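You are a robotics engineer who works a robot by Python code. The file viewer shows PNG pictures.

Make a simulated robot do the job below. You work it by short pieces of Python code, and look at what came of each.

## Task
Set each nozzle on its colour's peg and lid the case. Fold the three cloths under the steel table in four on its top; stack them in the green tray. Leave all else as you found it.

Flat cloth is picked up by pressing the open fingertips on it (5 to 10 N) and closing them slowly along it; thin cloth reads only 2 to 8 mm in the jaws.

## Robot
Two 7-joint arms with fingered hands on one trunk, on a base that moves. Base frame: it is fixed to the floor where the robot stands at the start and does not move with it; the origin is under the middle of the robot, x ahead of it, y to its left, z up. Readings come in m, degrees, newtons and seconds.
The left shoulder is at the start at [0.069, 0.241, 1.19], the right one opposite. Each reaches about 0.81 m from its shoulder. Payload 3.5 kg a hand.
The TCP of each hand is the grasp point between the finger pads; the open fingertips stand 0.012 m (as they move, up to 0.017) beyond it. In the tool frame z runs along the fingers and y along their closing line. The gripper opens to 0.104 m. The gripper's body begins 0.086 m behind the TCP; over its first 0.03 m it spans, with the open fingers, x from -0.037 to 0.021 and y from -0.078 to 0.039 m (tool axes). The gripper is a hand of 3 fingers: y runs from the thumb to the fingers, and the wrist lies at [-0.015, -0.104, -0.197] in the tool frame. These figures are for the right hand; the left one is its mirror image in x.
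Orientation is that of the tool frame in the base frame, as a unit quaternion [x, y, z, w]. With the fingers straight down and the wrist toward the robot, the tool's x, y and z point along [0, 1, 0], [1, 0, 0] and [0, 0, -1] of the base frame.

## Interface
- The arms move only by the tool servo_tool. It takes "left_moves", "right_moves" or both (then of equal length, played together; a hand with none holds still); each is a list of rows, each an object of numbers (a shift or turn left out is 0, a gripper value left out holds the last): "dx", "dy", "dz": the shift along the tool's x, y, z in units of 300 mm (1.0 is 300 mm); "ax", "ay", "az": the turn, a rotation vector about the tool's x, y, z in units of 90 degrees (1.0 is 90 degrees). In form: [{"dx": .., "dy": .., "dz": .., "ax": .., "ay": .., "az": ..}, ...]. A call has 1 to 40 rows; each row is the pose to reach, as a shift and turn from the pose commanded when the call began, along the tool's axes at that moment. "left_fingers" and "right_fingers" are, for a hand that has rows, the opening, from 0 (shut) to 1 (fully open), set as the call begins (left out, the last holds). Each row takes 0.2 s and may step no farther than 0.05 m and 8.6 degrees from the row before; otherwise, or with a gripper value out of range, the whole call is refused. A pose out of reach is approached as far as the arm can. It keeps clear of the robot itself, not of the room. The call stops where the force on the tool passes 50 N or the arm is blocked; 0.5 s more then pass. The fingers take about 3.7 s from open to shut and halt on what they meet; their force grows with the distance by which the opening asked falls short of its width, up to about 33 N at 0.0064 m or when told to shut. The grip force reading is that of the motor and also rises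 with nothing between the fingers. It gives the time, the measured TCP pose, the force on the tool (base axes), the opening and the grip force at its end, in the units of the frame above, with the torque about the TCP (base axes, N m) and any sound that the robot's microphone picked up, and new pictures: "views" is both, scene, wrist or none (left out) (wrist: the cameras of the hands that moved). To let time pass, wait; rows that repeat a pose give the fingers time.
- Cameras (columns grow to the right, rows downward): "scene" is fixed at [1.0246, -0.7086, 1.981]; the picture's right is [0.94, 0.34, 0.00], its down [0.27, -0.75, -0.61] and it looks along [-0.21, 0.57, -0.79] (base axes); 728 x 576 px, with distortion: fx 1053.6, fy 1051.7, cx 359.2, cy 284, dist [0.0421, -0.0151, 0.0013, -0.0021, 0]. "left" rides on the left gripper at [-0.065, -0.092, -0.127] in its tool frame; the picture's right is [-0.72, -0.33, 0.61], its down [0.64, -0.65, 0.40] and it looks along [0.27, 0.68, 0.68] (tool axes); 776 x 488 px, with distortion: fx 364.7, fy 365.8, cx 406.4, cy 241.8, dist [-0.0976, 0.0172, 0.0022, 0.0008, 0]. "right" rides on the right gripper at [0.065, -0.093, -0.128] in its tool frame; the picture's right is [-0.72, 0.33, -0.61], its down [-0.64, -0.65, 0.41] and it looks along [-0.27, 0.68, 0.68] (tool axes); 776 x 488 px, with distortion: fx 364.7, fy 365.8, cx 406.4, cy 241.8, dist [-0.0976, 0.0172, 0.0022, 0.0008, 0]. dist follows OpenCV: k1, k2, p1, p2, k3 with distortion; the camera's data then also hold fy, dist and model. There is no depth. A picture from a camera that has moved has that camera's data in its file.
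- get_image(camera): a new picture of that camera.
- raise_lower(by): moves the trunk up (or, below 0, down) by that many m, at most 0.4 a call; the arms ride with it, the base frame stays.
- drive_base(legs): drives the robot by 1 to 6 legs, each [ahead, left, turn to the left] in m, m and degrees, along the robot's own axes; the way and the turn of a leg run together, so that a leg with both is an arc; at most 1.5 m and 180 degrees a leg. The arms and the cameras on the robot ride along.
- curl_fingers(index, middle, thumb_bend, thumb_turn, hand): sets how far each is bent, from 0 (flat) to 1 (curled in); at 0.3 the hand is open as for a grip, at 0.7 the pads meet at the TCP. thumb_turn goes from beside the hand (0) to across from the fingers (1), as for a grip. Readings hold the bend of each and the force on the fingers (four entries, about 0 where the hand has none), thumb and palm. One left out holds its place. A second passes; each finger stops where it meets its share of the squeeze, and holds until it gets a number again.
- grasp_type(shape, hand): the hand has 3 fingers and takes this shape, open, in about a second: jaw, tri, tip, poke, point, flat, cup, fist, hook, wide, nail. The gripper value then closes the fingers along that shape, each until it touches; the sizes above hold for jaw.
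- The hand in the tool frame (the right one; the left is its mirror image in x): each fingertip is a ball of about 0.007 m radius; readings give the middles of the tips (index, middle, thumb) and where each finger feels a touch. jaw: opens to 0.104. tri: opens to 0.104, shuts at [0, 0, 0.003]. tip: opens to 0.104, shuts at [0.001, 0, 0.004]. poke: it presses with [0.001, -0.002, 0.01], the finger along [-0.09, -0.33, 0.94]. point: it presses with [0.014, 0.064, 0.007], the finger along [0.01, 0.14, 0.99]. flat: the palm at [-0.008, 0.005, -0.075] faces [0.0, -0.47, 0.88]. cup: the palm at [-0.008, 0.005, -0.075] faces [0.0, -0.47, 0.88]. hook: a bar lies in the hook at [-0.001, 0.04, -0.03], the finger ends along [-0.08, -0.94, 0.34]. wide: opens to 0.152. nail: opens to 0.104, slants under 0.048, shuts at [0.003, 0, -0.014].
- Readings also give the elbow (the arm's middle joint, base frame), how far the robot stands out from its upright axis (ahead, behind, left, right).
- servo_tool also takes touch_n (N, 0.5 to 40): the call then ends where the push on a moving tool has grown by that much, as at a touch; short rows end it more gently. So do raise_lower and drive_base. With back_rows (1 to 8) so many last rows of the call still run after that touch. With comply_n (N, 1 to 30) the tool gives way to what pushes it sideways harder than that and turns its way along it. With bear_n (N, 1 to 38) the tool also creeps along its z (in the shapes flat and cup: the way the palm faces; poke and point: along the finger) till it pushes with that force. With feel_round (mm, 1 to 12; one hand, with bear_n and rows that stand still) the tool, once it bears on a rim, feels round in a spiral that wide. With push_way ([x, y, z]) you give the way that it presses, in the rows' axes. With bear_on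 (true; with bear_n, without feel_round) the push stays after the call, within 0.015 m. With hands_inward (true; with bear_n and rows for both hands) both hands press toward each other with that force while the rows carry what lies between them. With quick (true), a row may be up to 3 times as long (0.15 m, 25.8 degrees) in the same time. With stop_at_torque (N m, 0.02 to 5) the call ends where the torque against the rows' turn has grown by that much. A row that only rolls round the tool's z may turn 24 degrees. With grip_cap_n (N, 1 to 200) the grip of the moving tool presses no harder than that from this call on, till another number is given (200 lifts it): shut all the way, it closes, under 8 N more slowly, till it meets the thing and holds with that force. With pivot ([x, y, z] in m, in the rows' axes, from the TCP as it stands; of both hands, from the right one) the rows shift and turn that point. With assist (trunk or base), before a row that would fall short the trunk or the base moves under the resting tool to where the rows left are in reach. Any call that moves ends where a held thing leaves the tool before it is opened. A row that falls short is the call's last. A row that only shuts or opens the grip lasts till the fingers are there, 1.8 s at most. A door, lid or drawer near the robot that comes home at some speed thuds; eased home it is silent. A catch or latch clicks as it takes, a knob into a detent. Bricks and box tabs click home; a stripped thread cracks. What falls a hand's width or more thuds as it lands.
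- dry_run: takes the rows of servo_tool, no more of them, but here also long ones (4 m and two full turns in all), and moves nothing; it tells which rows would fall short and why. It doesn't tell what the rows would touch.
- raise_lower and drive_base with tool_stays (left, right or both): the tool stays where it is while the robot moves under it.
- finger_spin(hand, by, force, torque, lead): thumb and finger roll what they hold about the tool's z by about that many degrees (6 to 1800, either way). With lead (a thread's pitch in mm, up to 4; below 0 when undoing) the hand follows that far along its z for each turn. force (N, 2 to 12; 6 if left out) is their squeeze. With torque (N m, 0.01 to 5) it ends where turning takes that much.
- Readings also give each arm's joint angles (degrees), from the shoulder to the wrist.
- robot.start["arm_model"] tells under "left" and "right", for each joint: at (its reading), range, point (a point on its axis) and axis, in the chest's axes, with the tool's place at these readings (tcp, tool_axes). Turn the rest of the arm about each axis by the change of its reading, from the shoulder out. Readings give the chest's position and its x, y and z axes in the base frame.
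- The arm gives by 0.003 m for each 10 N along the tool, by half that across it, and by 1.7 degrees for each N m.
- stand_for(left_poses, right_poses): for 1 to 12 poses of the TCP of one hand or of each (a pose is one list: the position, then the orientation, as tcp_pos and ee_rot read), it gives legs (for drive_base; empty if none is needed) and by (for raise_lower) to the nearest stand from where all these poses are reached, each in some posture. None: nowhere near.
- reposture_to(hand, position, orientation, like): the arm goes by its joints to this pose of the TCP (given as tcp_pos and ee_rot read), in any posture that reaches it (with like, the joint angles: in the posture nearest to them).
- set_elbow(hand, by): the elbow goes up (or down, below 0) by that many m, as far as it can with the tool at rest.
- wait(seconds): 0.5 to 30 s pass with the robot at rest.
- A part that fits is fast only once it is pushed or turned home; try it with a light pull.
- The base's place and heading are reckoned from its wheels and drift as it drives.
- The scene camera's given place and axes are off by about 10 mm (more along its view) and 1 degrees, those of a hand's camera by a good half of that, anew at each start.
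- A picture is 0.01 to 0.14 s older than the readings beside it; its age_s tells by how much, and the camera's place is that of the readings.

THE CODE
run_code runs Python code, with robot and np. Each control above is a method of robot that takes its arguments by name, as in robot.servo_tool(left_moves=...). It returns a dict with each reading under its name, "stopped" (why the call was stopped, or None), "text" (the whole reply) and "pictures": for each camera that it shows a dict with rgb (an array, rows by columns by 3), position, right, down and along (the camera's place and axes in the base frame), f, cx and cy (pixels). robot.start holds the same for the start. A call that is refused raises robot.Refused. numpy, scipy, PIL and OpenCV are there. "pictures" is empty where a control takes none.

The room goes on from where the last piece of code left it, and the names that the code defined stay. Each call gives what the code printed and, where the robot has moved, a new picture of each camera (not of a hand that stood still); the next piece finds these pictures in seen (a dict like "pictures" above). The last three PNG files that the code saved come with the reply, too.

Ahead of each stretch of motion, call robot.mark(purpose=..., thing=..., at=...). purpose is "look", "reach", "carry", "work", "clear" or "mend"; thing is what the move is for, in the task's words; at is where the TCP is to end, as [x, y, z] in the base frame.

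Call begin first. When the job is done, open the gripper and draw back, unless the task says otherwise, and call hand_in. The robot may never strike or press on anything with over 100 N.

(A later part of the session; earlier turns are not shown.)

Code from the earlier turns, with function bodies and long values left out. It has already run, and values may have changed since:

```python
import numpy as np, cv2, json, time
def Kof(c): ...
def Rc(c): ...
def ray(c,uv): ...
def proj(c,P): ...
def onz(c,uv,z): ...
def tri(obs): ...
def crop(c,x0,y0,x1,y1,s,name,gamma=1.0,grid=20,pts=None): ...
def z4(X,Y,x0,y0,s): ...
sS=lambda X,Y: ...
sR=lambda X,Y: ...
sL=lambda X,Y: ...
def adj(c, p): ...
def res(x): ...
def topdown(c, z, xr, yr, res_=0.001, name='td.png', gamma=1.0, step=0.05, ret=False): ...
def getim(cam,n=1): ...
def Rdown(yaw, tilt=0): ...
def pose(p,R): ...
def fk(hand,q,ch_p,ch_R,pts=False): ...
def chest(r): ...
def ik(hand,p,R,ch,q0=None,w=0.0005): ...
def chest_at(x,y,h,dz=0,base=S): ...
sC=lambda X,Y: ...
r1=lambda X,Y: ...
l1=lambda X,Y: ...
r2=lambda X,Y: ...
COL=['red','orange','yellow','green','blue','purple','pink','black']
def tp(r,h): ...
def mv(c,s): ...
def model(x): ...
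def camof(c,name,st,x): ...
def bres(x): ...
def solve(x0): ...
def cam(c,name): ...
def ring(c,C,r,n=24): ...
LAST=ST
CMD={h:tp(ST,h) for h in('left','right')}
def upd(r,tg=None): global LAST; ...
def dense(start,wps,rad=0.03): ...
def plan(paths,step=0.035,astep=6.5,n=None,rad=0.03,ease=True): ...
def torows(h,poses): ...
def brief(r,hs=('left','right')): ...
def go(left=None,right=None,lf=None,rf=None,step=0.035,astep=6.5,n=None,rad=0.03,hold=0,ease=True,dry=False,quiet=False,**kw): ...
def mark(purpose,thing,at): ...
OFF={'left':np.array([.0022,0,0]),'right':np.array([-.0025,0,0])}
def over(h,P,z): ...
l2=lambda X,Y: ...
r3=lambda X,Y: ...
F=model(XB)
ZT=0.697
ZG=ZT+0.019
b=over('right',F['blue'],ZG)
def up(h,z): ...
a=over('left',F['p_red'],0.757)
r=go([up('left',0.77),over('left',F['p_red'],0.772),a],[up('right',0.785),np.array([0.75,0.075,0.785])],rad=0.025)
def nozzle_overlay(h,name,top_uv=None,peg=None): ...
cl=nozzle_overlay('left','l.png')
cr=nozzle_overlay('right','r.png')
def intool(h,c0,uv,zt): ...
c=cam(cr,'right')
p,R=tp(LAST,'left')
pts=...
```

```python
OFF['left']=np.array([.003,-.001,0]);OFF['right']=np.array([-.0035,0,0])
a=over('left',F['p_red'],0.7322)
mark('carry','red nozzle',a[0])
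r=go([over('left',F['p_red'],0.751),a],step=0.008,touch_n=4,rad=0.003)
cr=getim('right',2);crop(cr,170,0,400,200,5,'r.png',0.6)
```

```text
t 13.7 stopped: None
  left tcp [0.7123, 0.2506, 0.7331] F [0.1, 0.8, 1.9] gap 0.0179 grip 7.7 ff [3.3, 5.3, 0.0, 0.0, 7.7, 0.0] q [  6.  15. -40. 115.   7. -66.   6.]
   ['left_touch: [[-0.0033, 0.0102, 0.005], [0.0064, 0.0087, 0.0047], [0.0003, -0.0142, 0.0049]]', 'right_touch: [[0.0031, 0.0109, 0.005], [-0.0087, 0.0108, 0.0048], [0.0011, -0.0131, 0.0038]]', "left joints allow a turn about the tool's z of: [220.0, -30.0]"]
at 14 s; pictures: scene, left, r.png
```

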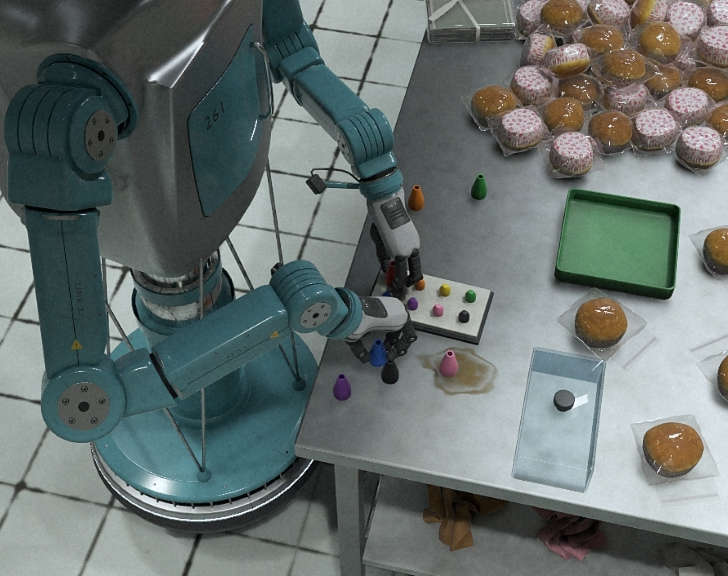

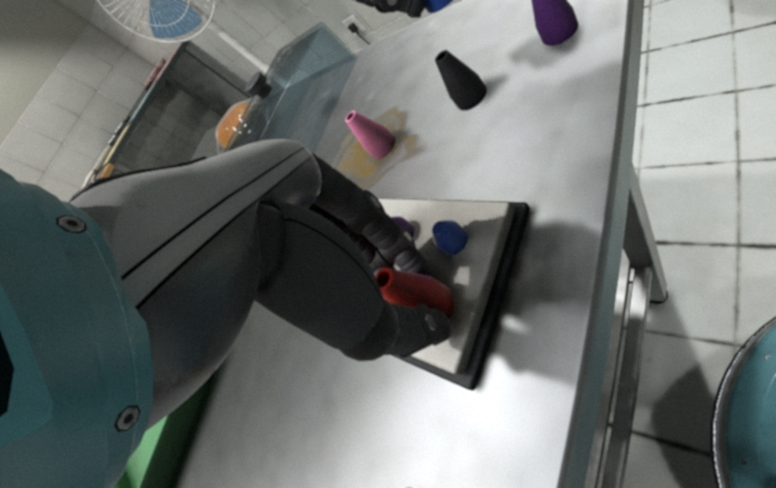

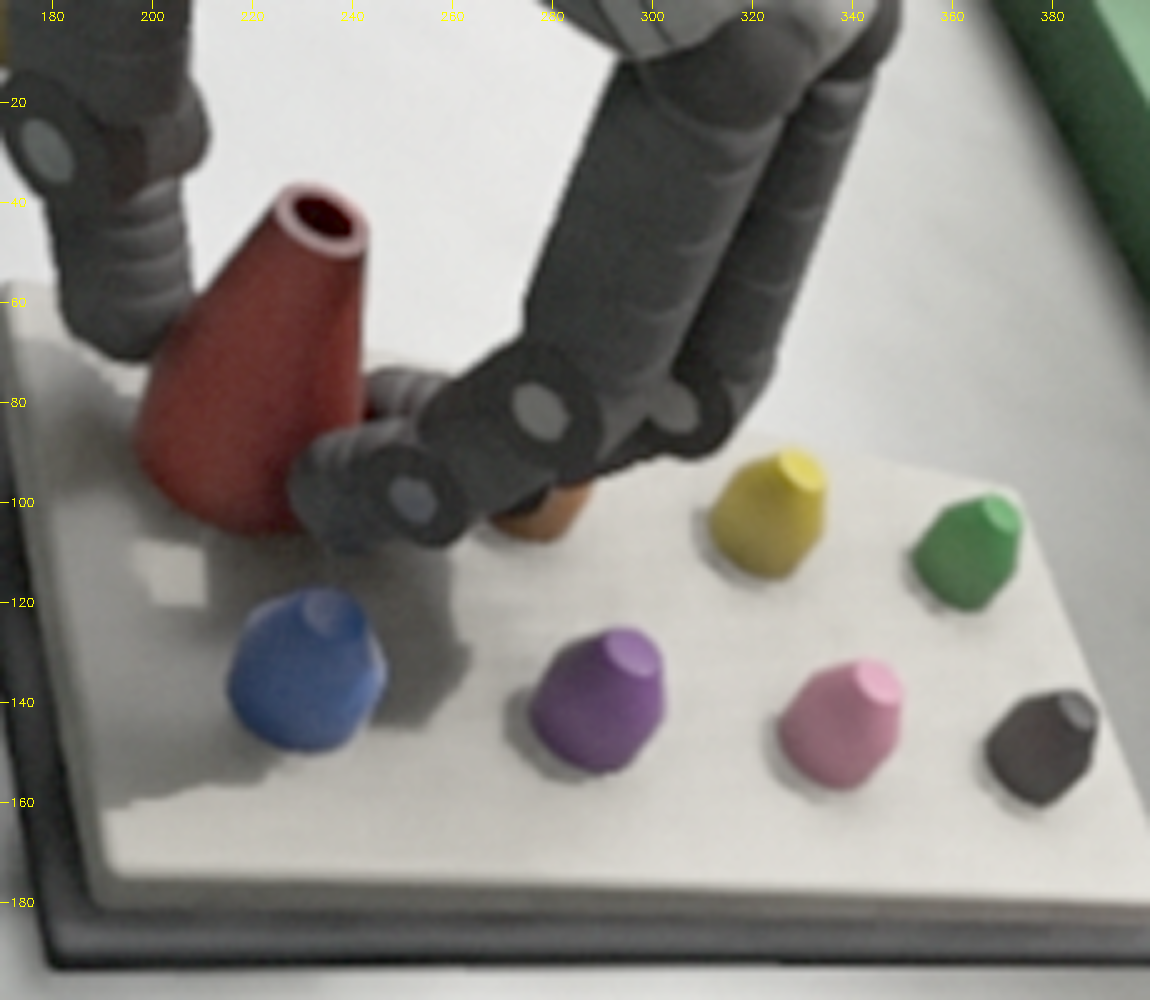

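```python
GOPEN=0.34
def to_nozzle(h,k): return [up(h,0.787),over(h,F[k],0.787),over(h,F[k],ZG)]
def to_peg(h,k,z0=0.785): return ([up(h,z0)] if CMD[h][0][2]<z0-.005 else [])+[over(h,F['p_'+k],z0),over(h,F['p_'+k],0.756)]
mark('clear','red nozzle',CMD['left'][0])
go(lf=GOPEN,quiet=True)
mark('reach','orange nozzle',over('left',F['orange'],ZG)[0])
r=go(to_nozzle('left','orange'),to_peg('right','blue'),rad=0.022)
def overlay(hc,h,name,box,s=5):
    c0=getim(hc,2);c=cam(c0,hc);p,R=tp(LAST,h)
    pts=[ring(c,p+R@(OFF[h]+[0,0,-.0243]),.0055,12),ring(c,p+R@(OFF[h]+[0,0,.019]),.012,24),proj(c,[F['p_'+k] for k in COL]+[F[k] for k in('c_red','c_blue','c_black','c_green')])]
    crop(c0,*box,s,name,0.6,pts=np.vstack(pts)); return c0
cr=overlay('right','right','r.png',(200,180,490,420),4);cl=overlay('left','right','l.png',(450,0,776,200),4)
```

```text
t 17.5 stopped: None
  left tcp [0.6891, 0.4263, 0.7158] F [-0.6, 0.0, 0.7] gap 0.0338 grip 0.1 ff [0.0, 0.0, 0.1, 0.0, 0.0, 0.0] q [ -9.  40. -19. 119.  33. -49.  -6.]
  right tcp [0.7126, 0.2159, 0.7559] F [0.1, -0.3, 0.6] gap 0.0194 grip 5.8 ff [2.5, 2.2, 0.1, 0.1, 4.4, 0.1] q [ 18.  16. -52. 114.  10. -70.  15.]
   ['right_touch: [[0.003, 0.0114, 0.0052], [-0.009, 0.0099, 0.0043], [0.0007, -0.013, 0.0034]]', "left joints allow a turn about the tool's z of: [250.0, -60.0]", "right joints allow a turn about the tool's z of: [40.0, -210.0]"]
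at 18 s; pictures: scene, right, left, r.png, l.png
```

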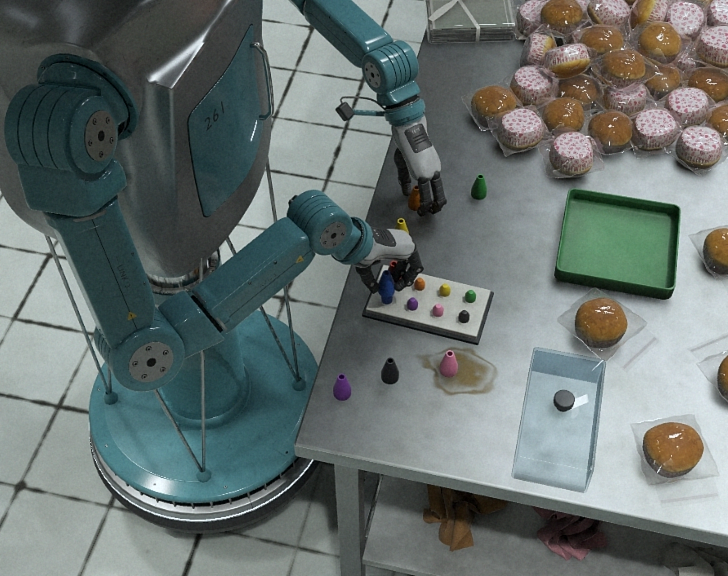

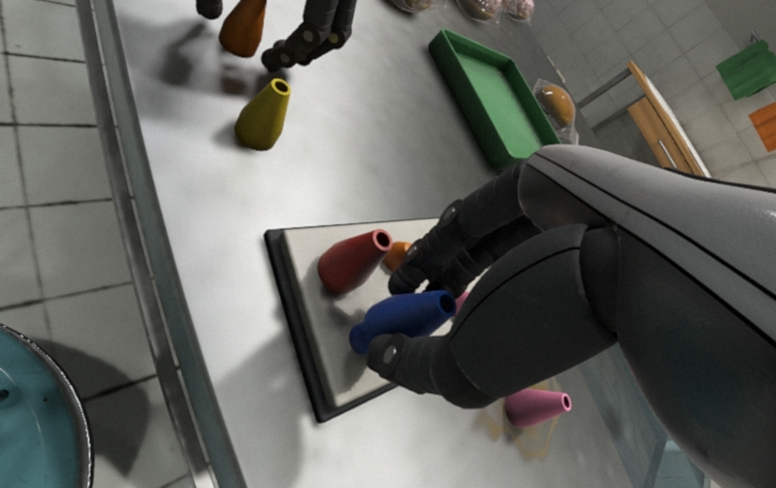

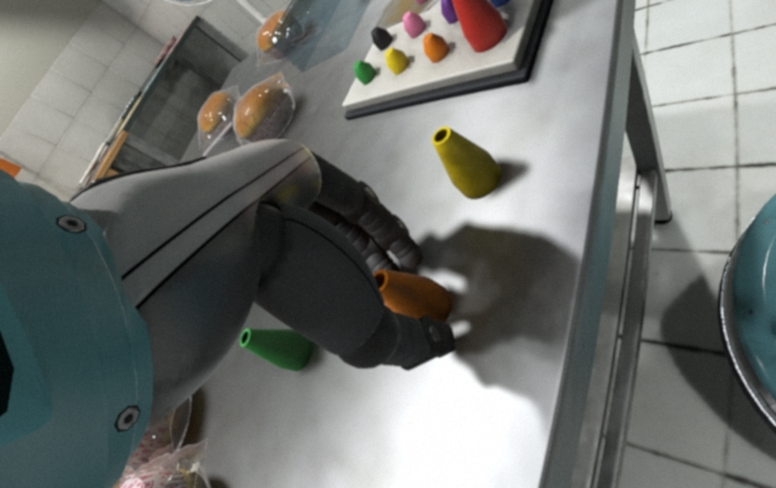

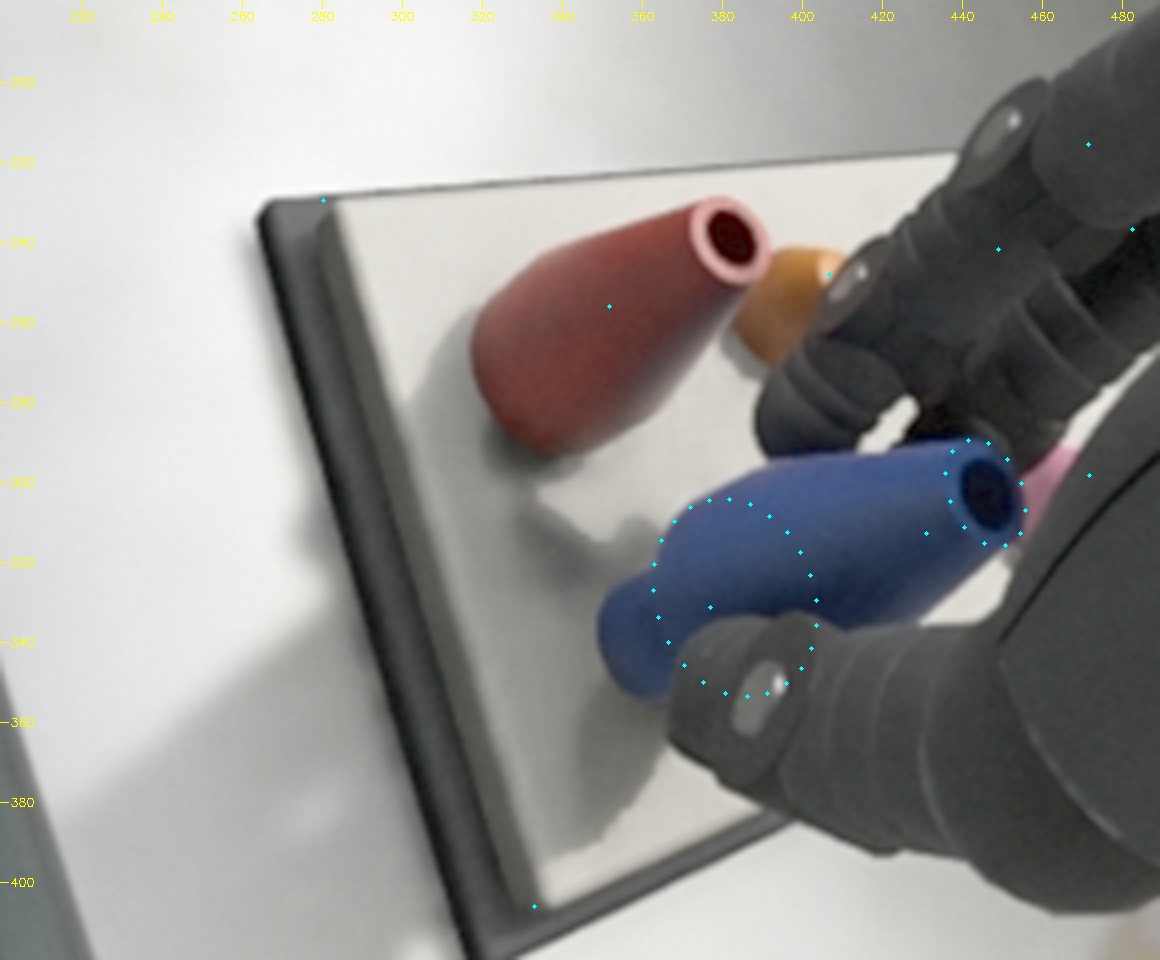

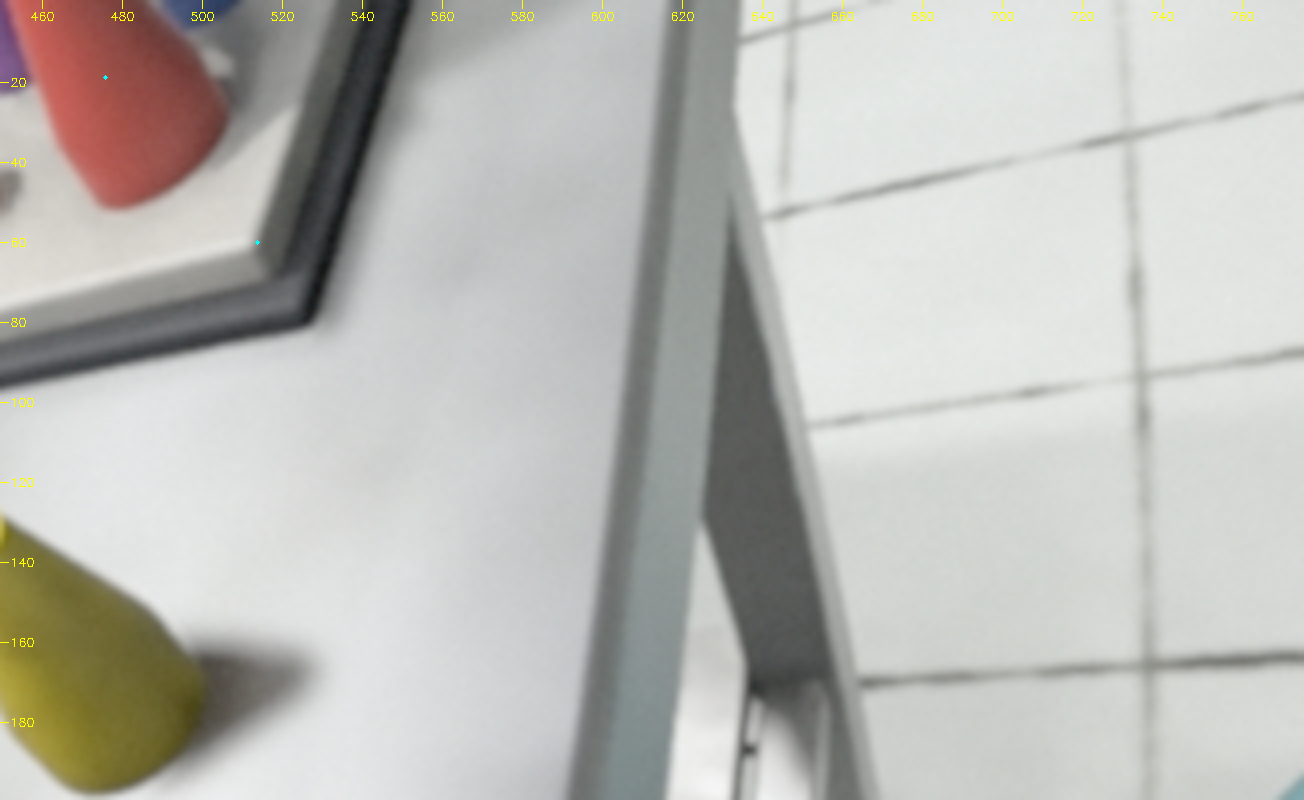

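```python
c=cam(cr,'right')
d1=onz(c,z4(335,200,200,180,4),.7134)-F['c_red'];d2=onz(c,z4(545,908,200,180,4),.7134)-F['c_blue'];print(d1,d2)
COR={'right':(d1+d2)/2,'left':np.array([0.,0,0])}
def to_peg(h,k,z0=0.785): return ([up(h,z0)] if CMD[h][0][2]<z0-.005 else [])+[over(h,F['p_'+k]+COR[h],z0),over(h,F['p_'+k]+COR[h],0.756)]
def seat(h,k): return [over(h,F['p_'+k]+COR[h],0.751),over(h,F['p_'+k]+COR[h],0.7325)]
mark('carry','blue nozzle',seat('right','blue')[-1][0])
r=go(right=seat('right','blue'),lf=0,step=0.008,touch_n=5,rad=0.003,grip_cap_n=8)
```

```text
[ 0.0017 -0.0001 -0.    ] [ 0.0014 -0.0007 -0.    ]
t 18.9 stopped: None
  right tcp [0.7143, 0.2152, 0.733] F [-0.1, -0.5, 3.0] gap 0.0167 grip 6.6 ff [3.8, 2.7, 0.1, 0.0, 6.1, 0.1] q [ 17.  16. -53. 109.   9. -65.  14.]
  left tcp [0.6889, 0.4262, 0.7162] F [-0.5, -0.4, 0.6] gap 0.0194 grip 7.7 ff [4.2, 3.0, 0.0, 0.1, 7.2, 0.1] q [ -9.  40. -19. 119.  33. -49.  -6.]
   ['left_touch: [[-0.0038, 0.0118, 0.0039], [0.0078, 0.013, 0.0043], [0.0011, -0.0115, 0.0035]]', 'right_touch: [[0.0031, 0.0108, 0.0048], [-0.0075, 0.0109, 0.0048], [0.0001, -0.0131, 0.0055]]', "left joints allow a turn about the tool's z of: [250.0, -60.0]", "right joints allow a turn about the tool's z of: [40.0, -210.0]"]
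at 19 s; pictures: scene, right, left
```

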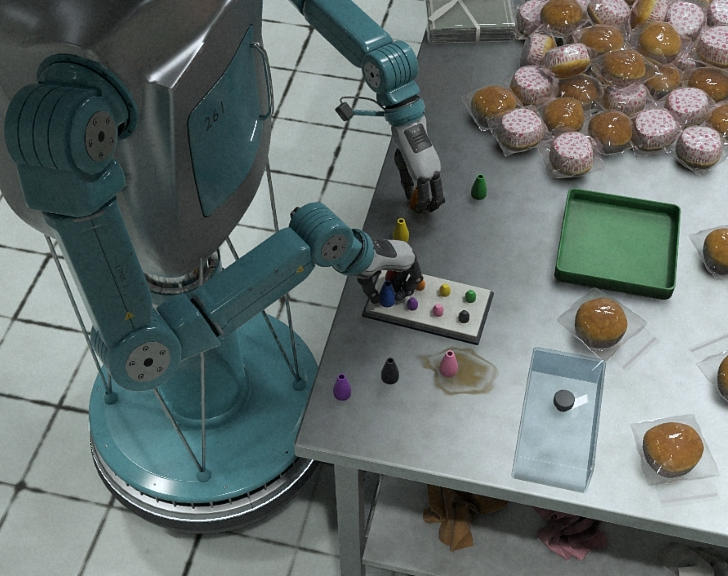

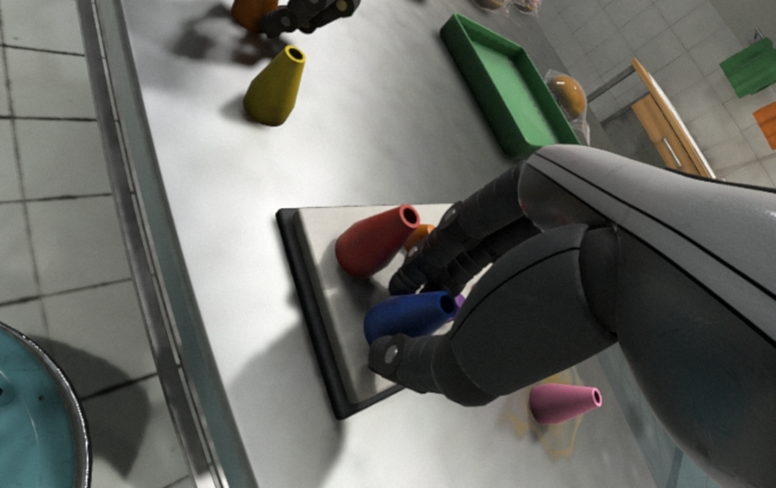

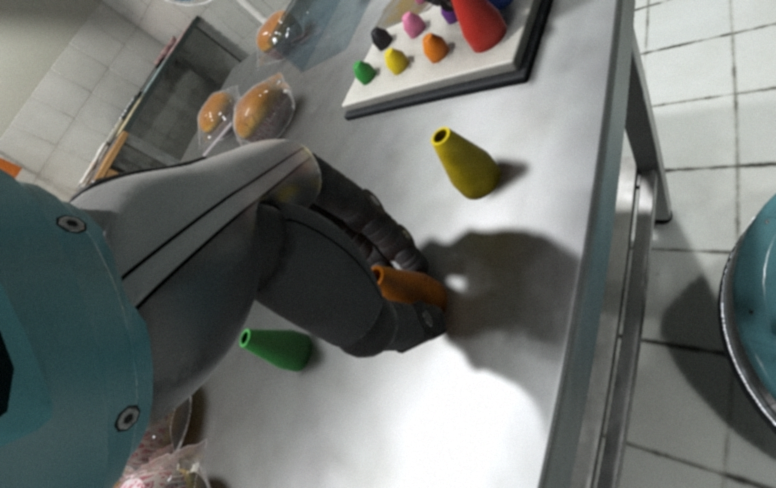

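```python
OFF0={'left':np.array([.003,-.001,0]),'right':np.array([-.0035,0,0])}
def set_off(h):
    t=np.array(LAST[h+'_touch']); assert len(t)==3,t
    OFF[h]=np.array([OFF0[h][0],(t[:2,1].mean()+t[2,1])/2+.0013,0]); print('off',h,OFF[h])
def swap(h_done,k_done,k_next,h_go,k_go):
    mark('clear',k_done+' nozzle',CMD[h_done][0])
    go(**{h_done[0]+'f':GOPEN},quiet=True)
    OFF[h_done]=OFF0[h_done].copy(); set_off(h_go)
    mark('carry',k_go+' nozzle',to_peg(h_go,k_go)[-1][0])
    return go(**{h_done:to_nozzle(h_done,k_next) if isinstance(k_next,str) else k_next,h_go:to_peg(h_go,k_go)},rad=0.022)
def seat_close(h,k,other=None):
    mark('carry',k+' nozzle',seat(h,k)[-1][0])
    kw={h:seat(h,k)}
    if other: kw[other[0]+'f']=0
    return go(**kw,step=0.008,touch_n=5,rad=0.003,grip_cap_n=8)
COR['left']=np.array([.0005,0,0])
r=swap('right','blue','purple','left','orange')
cl=overlay('left','left','l.png',(330,180,600,420),4);cr=overlay('right','left','r.png',(150,0,450,150),4)
```

```text
off left [0.003  0.0021 0.    ]
t 23.1 stopped: None
  left tcp [0.7496, 0.254, 0.7563] F [0.3, -0.5, 0.9] gap 0.0179 grip 8.1 ff [4.8, 2.3, 0.0, 0.0, 6.5, 0.0] q [ 13.  14. -38. 113.  12. -70.   5.]
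  right tcp [0.7049, 0.0456, 0.7158] F [0.2, -0.5, 0.0] gap 0.0331 grip 0.1 ff [0.1, 0.0, 0.1, 0.0, 0.0, 0.1] q [  6.  44. -39. 117.  29. -49.   4.]
   ['left_touch: [[-0.0034, 0.0117, 0.0036], [0.0079, 0.0118, 0.0045], [-0.0001, -0.0114, 0.0043]]', "left joints allow a turn about the tool's z of: [210.0, -30.0]", "right joints allow a turn about the tool's z of: [80.0, -240.0]"]
at 23 s; pictures: scene, right, left, l.png, r.png
```

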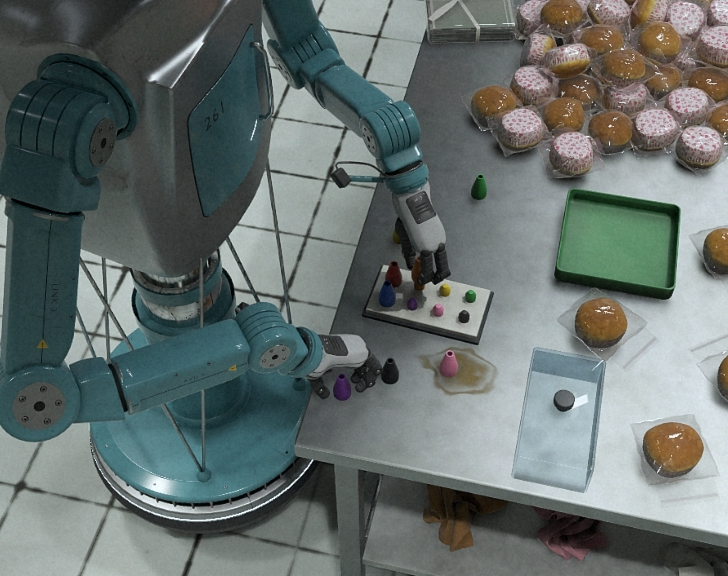

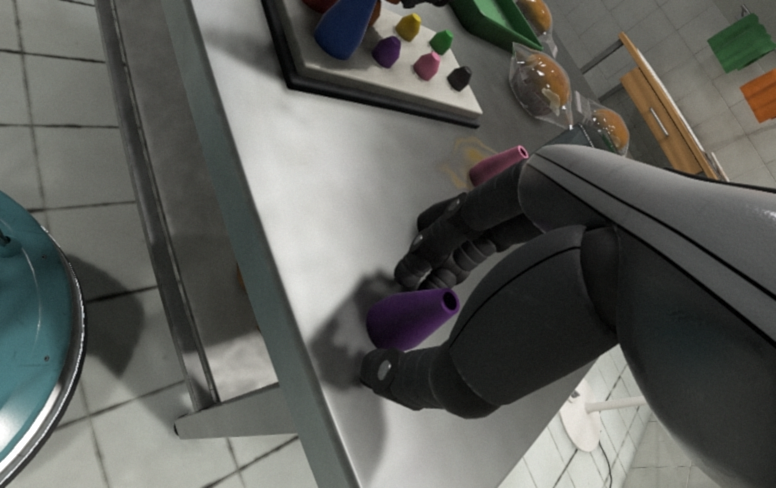

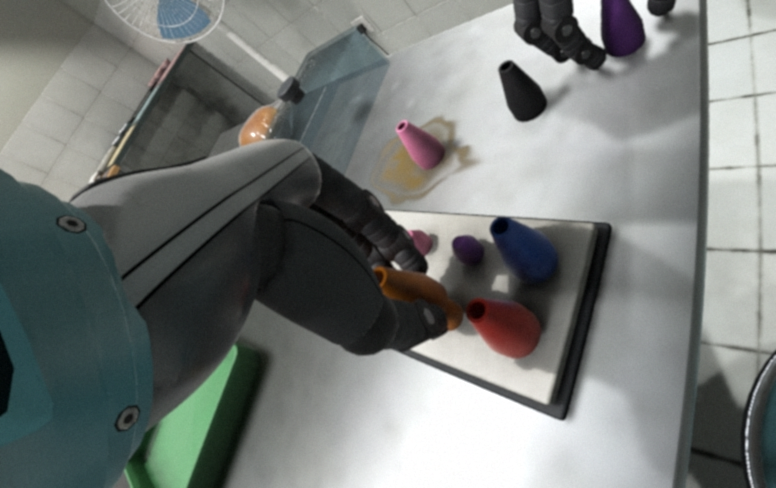

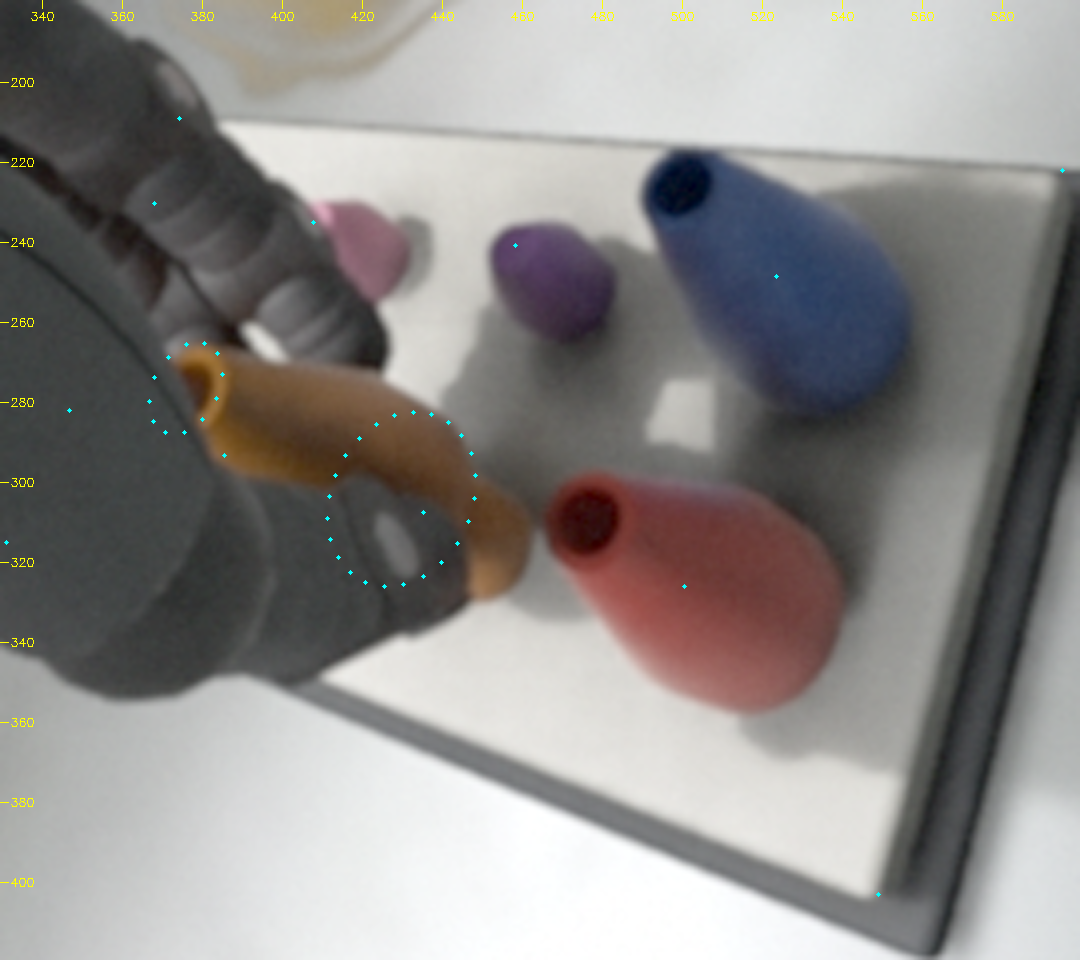

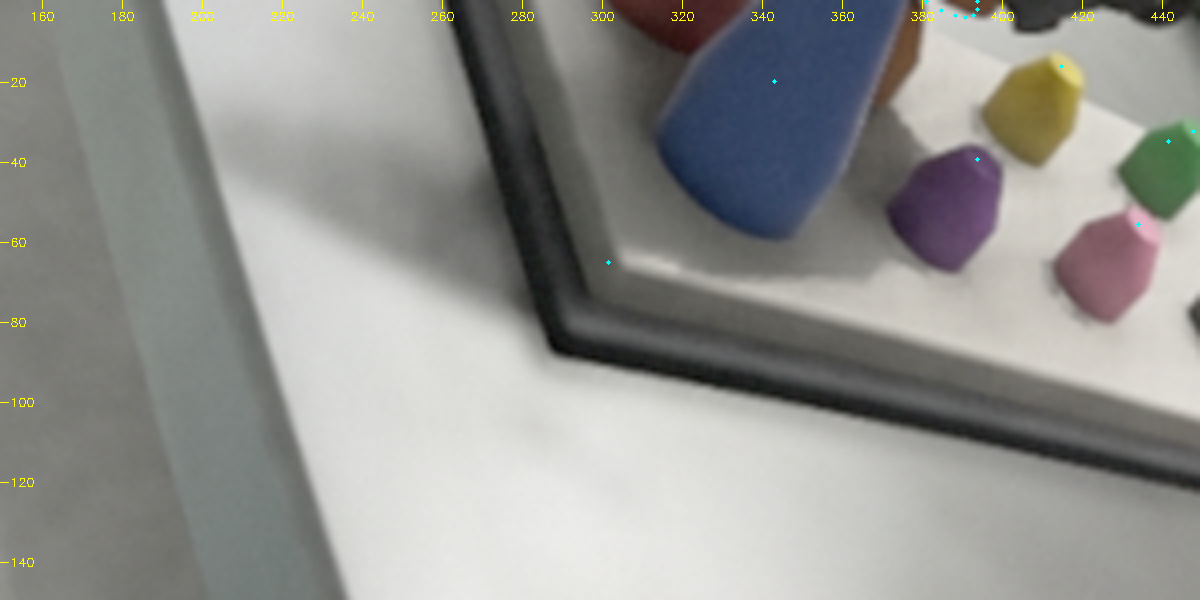

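```python
COR['right']=np.array([.001,0,0])
r=seat_close('left','orange','right')
assert r['left_tcp_pos'][2]<0.736 and len(r['right_touch'])==3
r=swap('left','orange','yellow','right','purple')
cr=overlay('right','right','r.png',(180,180,490,420),4)
```

```text
t 24.7 stopped: None
  left tcp [0.7495, 0.2542, 0.7331] F [0.2, -0.6, 0.8] gap 0.0182 grip 7.7 ff [4.6, 2.8, 0.1, 0.1, 6.8, 0.0] q [ 12.  14. -38. 109.  12. -66.   5.]
  right tcp [0.7049, 0.0458, 0.7162] F [0.5, -0.1, 0.4] gap 0.016 grip 7.8 ff [4.8, 2.5, 0.0, 0.0, 7.3, 0.0] q [  6.  44. -39. 117.  29. -49.   4.]
   ['left_touch: [[-0.0039, 0.0119, 0.0044], [0.0084, 0.0126, 0.0045], [0.0, -0.0114, 0.0041]]', 'right_touch: [[0.0047, 0.0089, 0.0037], [-0.0108, 0.0094, 0.0038], [-0.0003, -0.0129, 0.003]]', "left joints allow a turn about the tool's z of: [200.0, -30.0]", "right joints allow a turn about the tool's z of: [80.0, -240.0]"]
off right [-0.0035 -0.0003  0.    ]
t 28.2 stopped: None
  left tcp [0.6883, 0.3486, 0.7164] F [0.8, -0.5, 0.8] gap 0.0342 grip 0.1 ff [0.0, 0.0, 0.1, 0.0, 0.0, 0.0] q [ -4.  31. -30. 120.  19. -56.   2.]
  right tcp [0.7541, 0.2176, 0.7561] F [-0.3, -0.2, 0.4] gap 0.016 grip 8.0 ff [6.0, 2.2, 0.0, 0.0, 7.5, 0.1] q [ 24.  14. -50. 106.  14. -68.  12.]
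   ['right_touch: [[0.0053, 0.0086, 0.0039], [-0.0092, 0.0101, 0.0043], [-0.0013, -0.0127, 0.0033]]', "left joints allow a turn about the tool's z of: [260.0, -50.0]", "right joints allow a turn about the tool's z of: [50.0, -190.0]"]
at 28 s; pictures: scene, right, left, r.png
```

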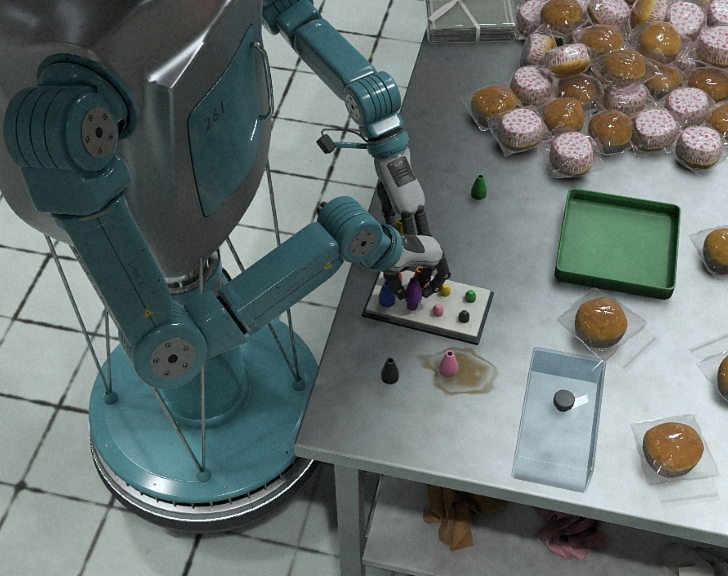

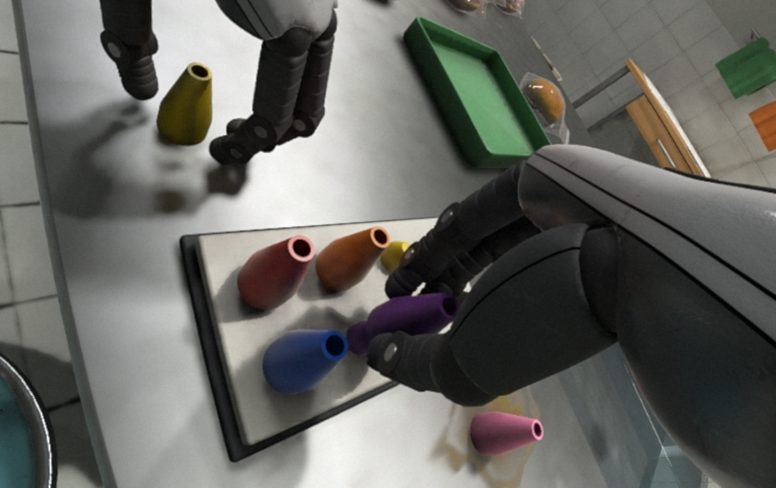

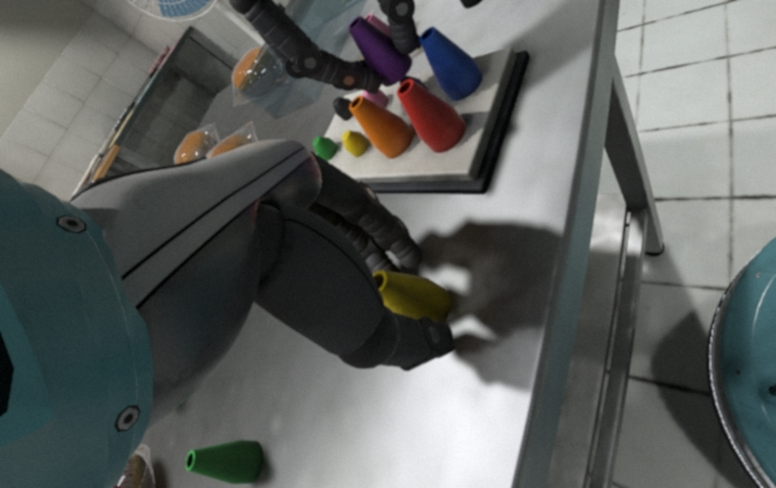

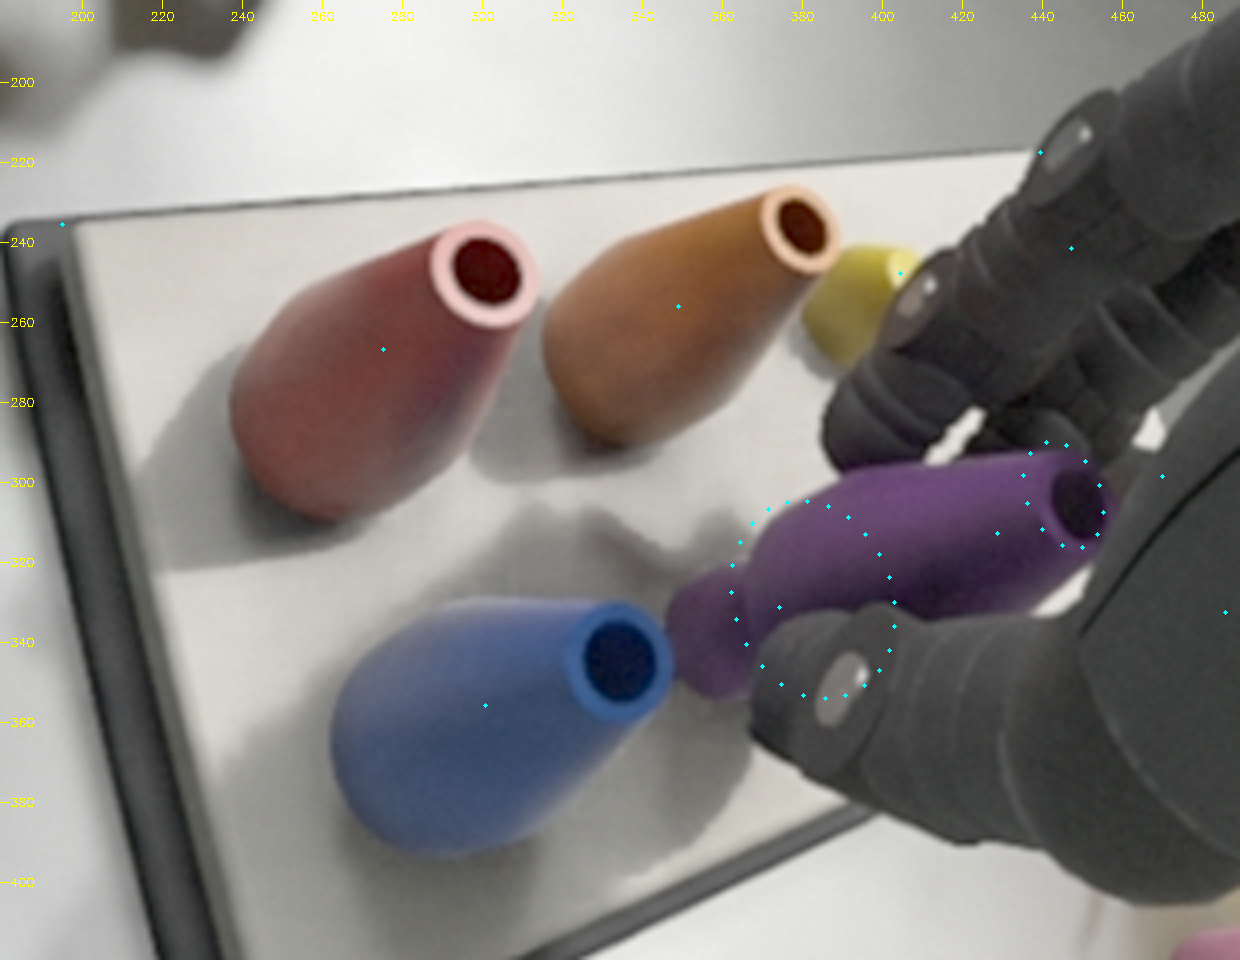

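```python
OFF['right'][0]=-.0047
r=seat_close('right','purple','left')
assert r['right_tcp_pos'][2]<0.736 and len(r['left_touch'])==3
r=swap('right','purple','pink','left','yellow')
cl=overlay('left','left','l.png',(330,180,640,420),4)
```

```text
t 29.9 stopped: None
  right tcp [0.7529, 0.219, 0.7325] F [-0.5, -0.1, 1.3] gap 0.0163 grip 8.0 ff [5.5, 3.0, 0.0, 0.0, 7.7, 0.0] q [ 22.  14. -51. 102.  13. -64.  12.]
  left tcp [0.6886, 0.3485, 0.7162] F [0.7, -0.6, 1.3] gap 0.0205 grip 6.0 ff [3.1, 1.7, 0.0, 0.1, 4.9, 0.0] q [ -4.  30. -30. 120.  19. -56.   2.]
   ['left_touch: [[-0.0029, 0.012, 0.0045], [0.008, 0.0117, 0.004], [-0.0001, -0.0105, 0.0047]]', 'right_touch: [[0.0046, 0.0103, 0.0035], [-0.0086, 0.0102, 0.0038], [-0.0007, -0.0123, 0.0037]]', "left joints allow a turn about the tool's z of: [260.0, -50.0]", "right joints allow a turn about the tool's z of: [40.0, -180.0]"]
off left [0.003  0.0021 0.    ]
t 33.5 stopped: None
  left tcp [0.7904, 0.2563, 0.7566] F [0.1, -0.3, 0.5] gap 0.019 grip 8.1 ff [4.6, 2.5, 0.1, 0.0, 6.6, 0.0] q [ 19.  13. -36. 105.  16. -69.   3.]
  right tcp [0.8368, 0.1361, 0.7157] F [-0.7, -0.1, 0.0] gap 0.0334 grip 0.0 ff [0.0, 0.0, 0.0, 0.0, 0.0, 0.0] q [ 30.  20. -43.  89.  31. -55.  -4.]
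   ['left_touch: [[-0.0035, 0.0123, 0.0051], [0.0088, 0.0134, 0.0048], [0.0006, -0.0109, 0.004]]', "left joints allow a turn about the tool's z of: [190.0, -40.0]", "right joints allow a turn about the tool's z of: [70.0, -90.0]"]
at 33 s; pictures: scene, right, left, l.png
```

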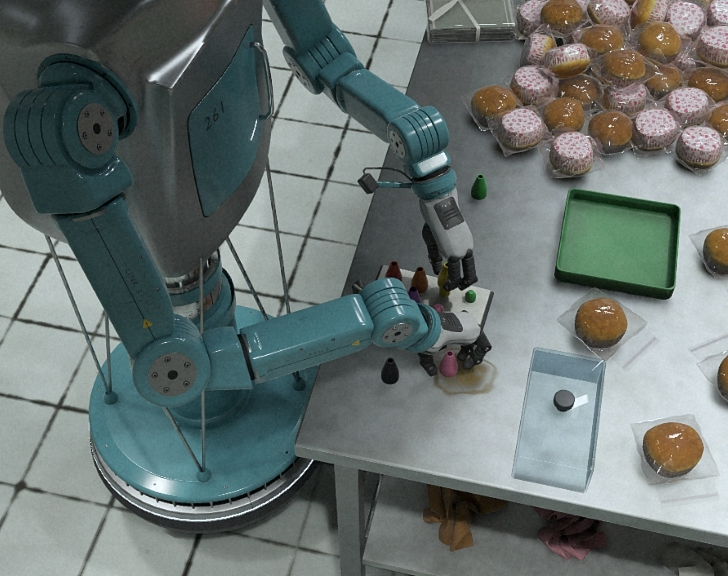

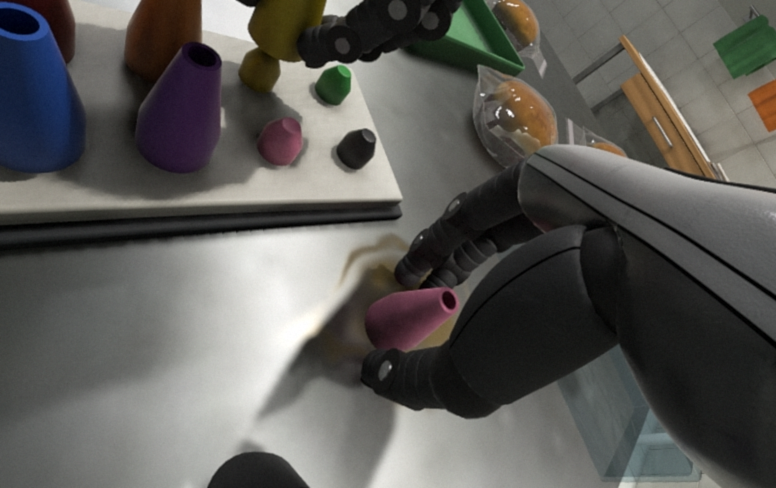

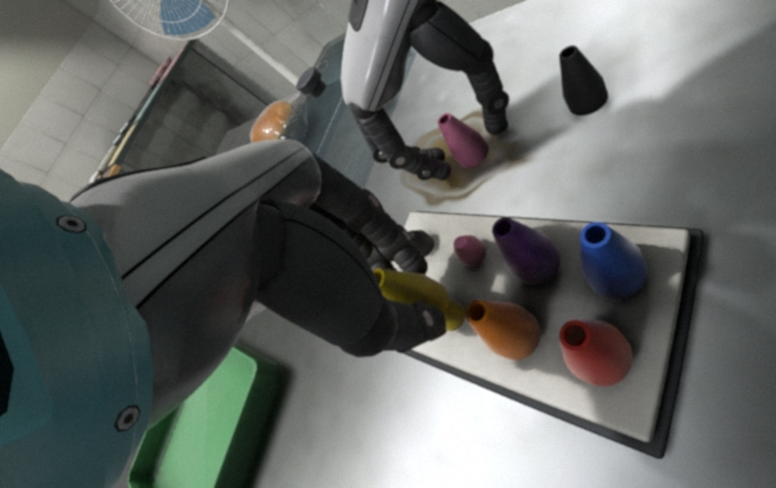

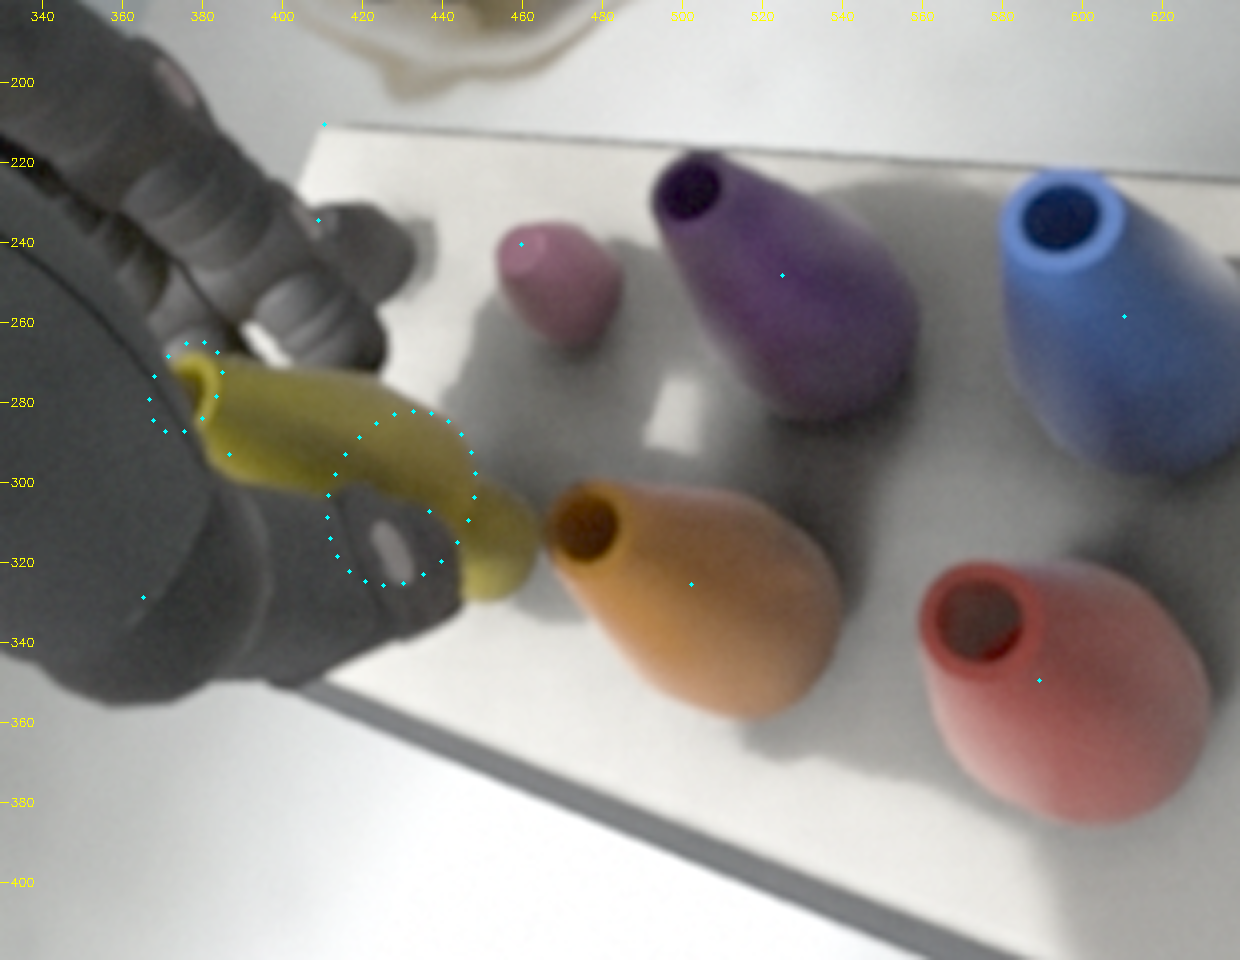

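```python
r=seat_close('left','yellow','right')
assert r['left_tcp_pos'][2]<0.736 and len(r['right_touch'])==3
r=swap('left','yellow','green','right','pink')
cr=overlay('right','right','r.png',(180,180,490,420),4)
```

```text
t 35.0 stopped: None
  left tcp [0.7903, 0.2561, 0.733] F [0.2, -0.7, 0.7] gap 0.019 grip 7.6 ff [4.6, 2.6, 0.0, 0.1, 6.5, 0.0] q [ 18.  13. -37. 101.  16. -64.   2.]
  right tcp [0.8366, 0.1362, 0.7159] F [-0.3, -0.4, 0.2] gap 0.0167 grip 6.1 ff [4.5, 1.5, 0.0, 0.0, 6.2, 0.0] q [ 30.  20. -43.  89.  31. -55.  -4.]
   ['left_touch: [[-0.0026, 0.0118, 0.0049], [0.0082, 0.0125, 0.0057], [0.0004, -0.0107, 0.0038]]', 'right_touch: [[0.0029, 0.0106, 0.0049], [-0.0084, 0.012, 0.0033], [0.0012, -0.0128, 0.0039]]', "left joints allow a turn about the tool's z of: [150.0, -30.0]", "right joints allow a turn about the tool's z of: [70.0, -90.0]"]
off right [-0.0035 -0.      0.    ]
t 39.2 stopped: None
  left tcp [0.7791, 0.4853, 0.7159] F [0.4, -0.5, 0.8] gap 0.0338 grip 0.1 ff [0.0, 0.0, 0.0, 0.0, 0.0, 0.0] q [  6.  39. -16. 101.  51. -52. -24.]
  right tcp [0.7941, 0.2194, 0.7555] F [0.2, -0.2, 0.1] gap 0.0175 grip 8.1 ff [6.4, 2.6, 0.0, 0.1, 8.2, 0.0] q [ 29.  12. -50.  98.  19. -66.  10.]
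   ['right_touch: [[0.004, 0.0102, 0.0042], [-0.008, 0.0119, 0.004], [-0.0006, -0.0122, 0.0039]]', "left joints allow a turn about the tool's z of: [170.0, -80.0]", "right joints allow a turn about the tool's z of: [50.0, -120.0]"]
at 39 s; pictures: scene, right, left, r.png
```

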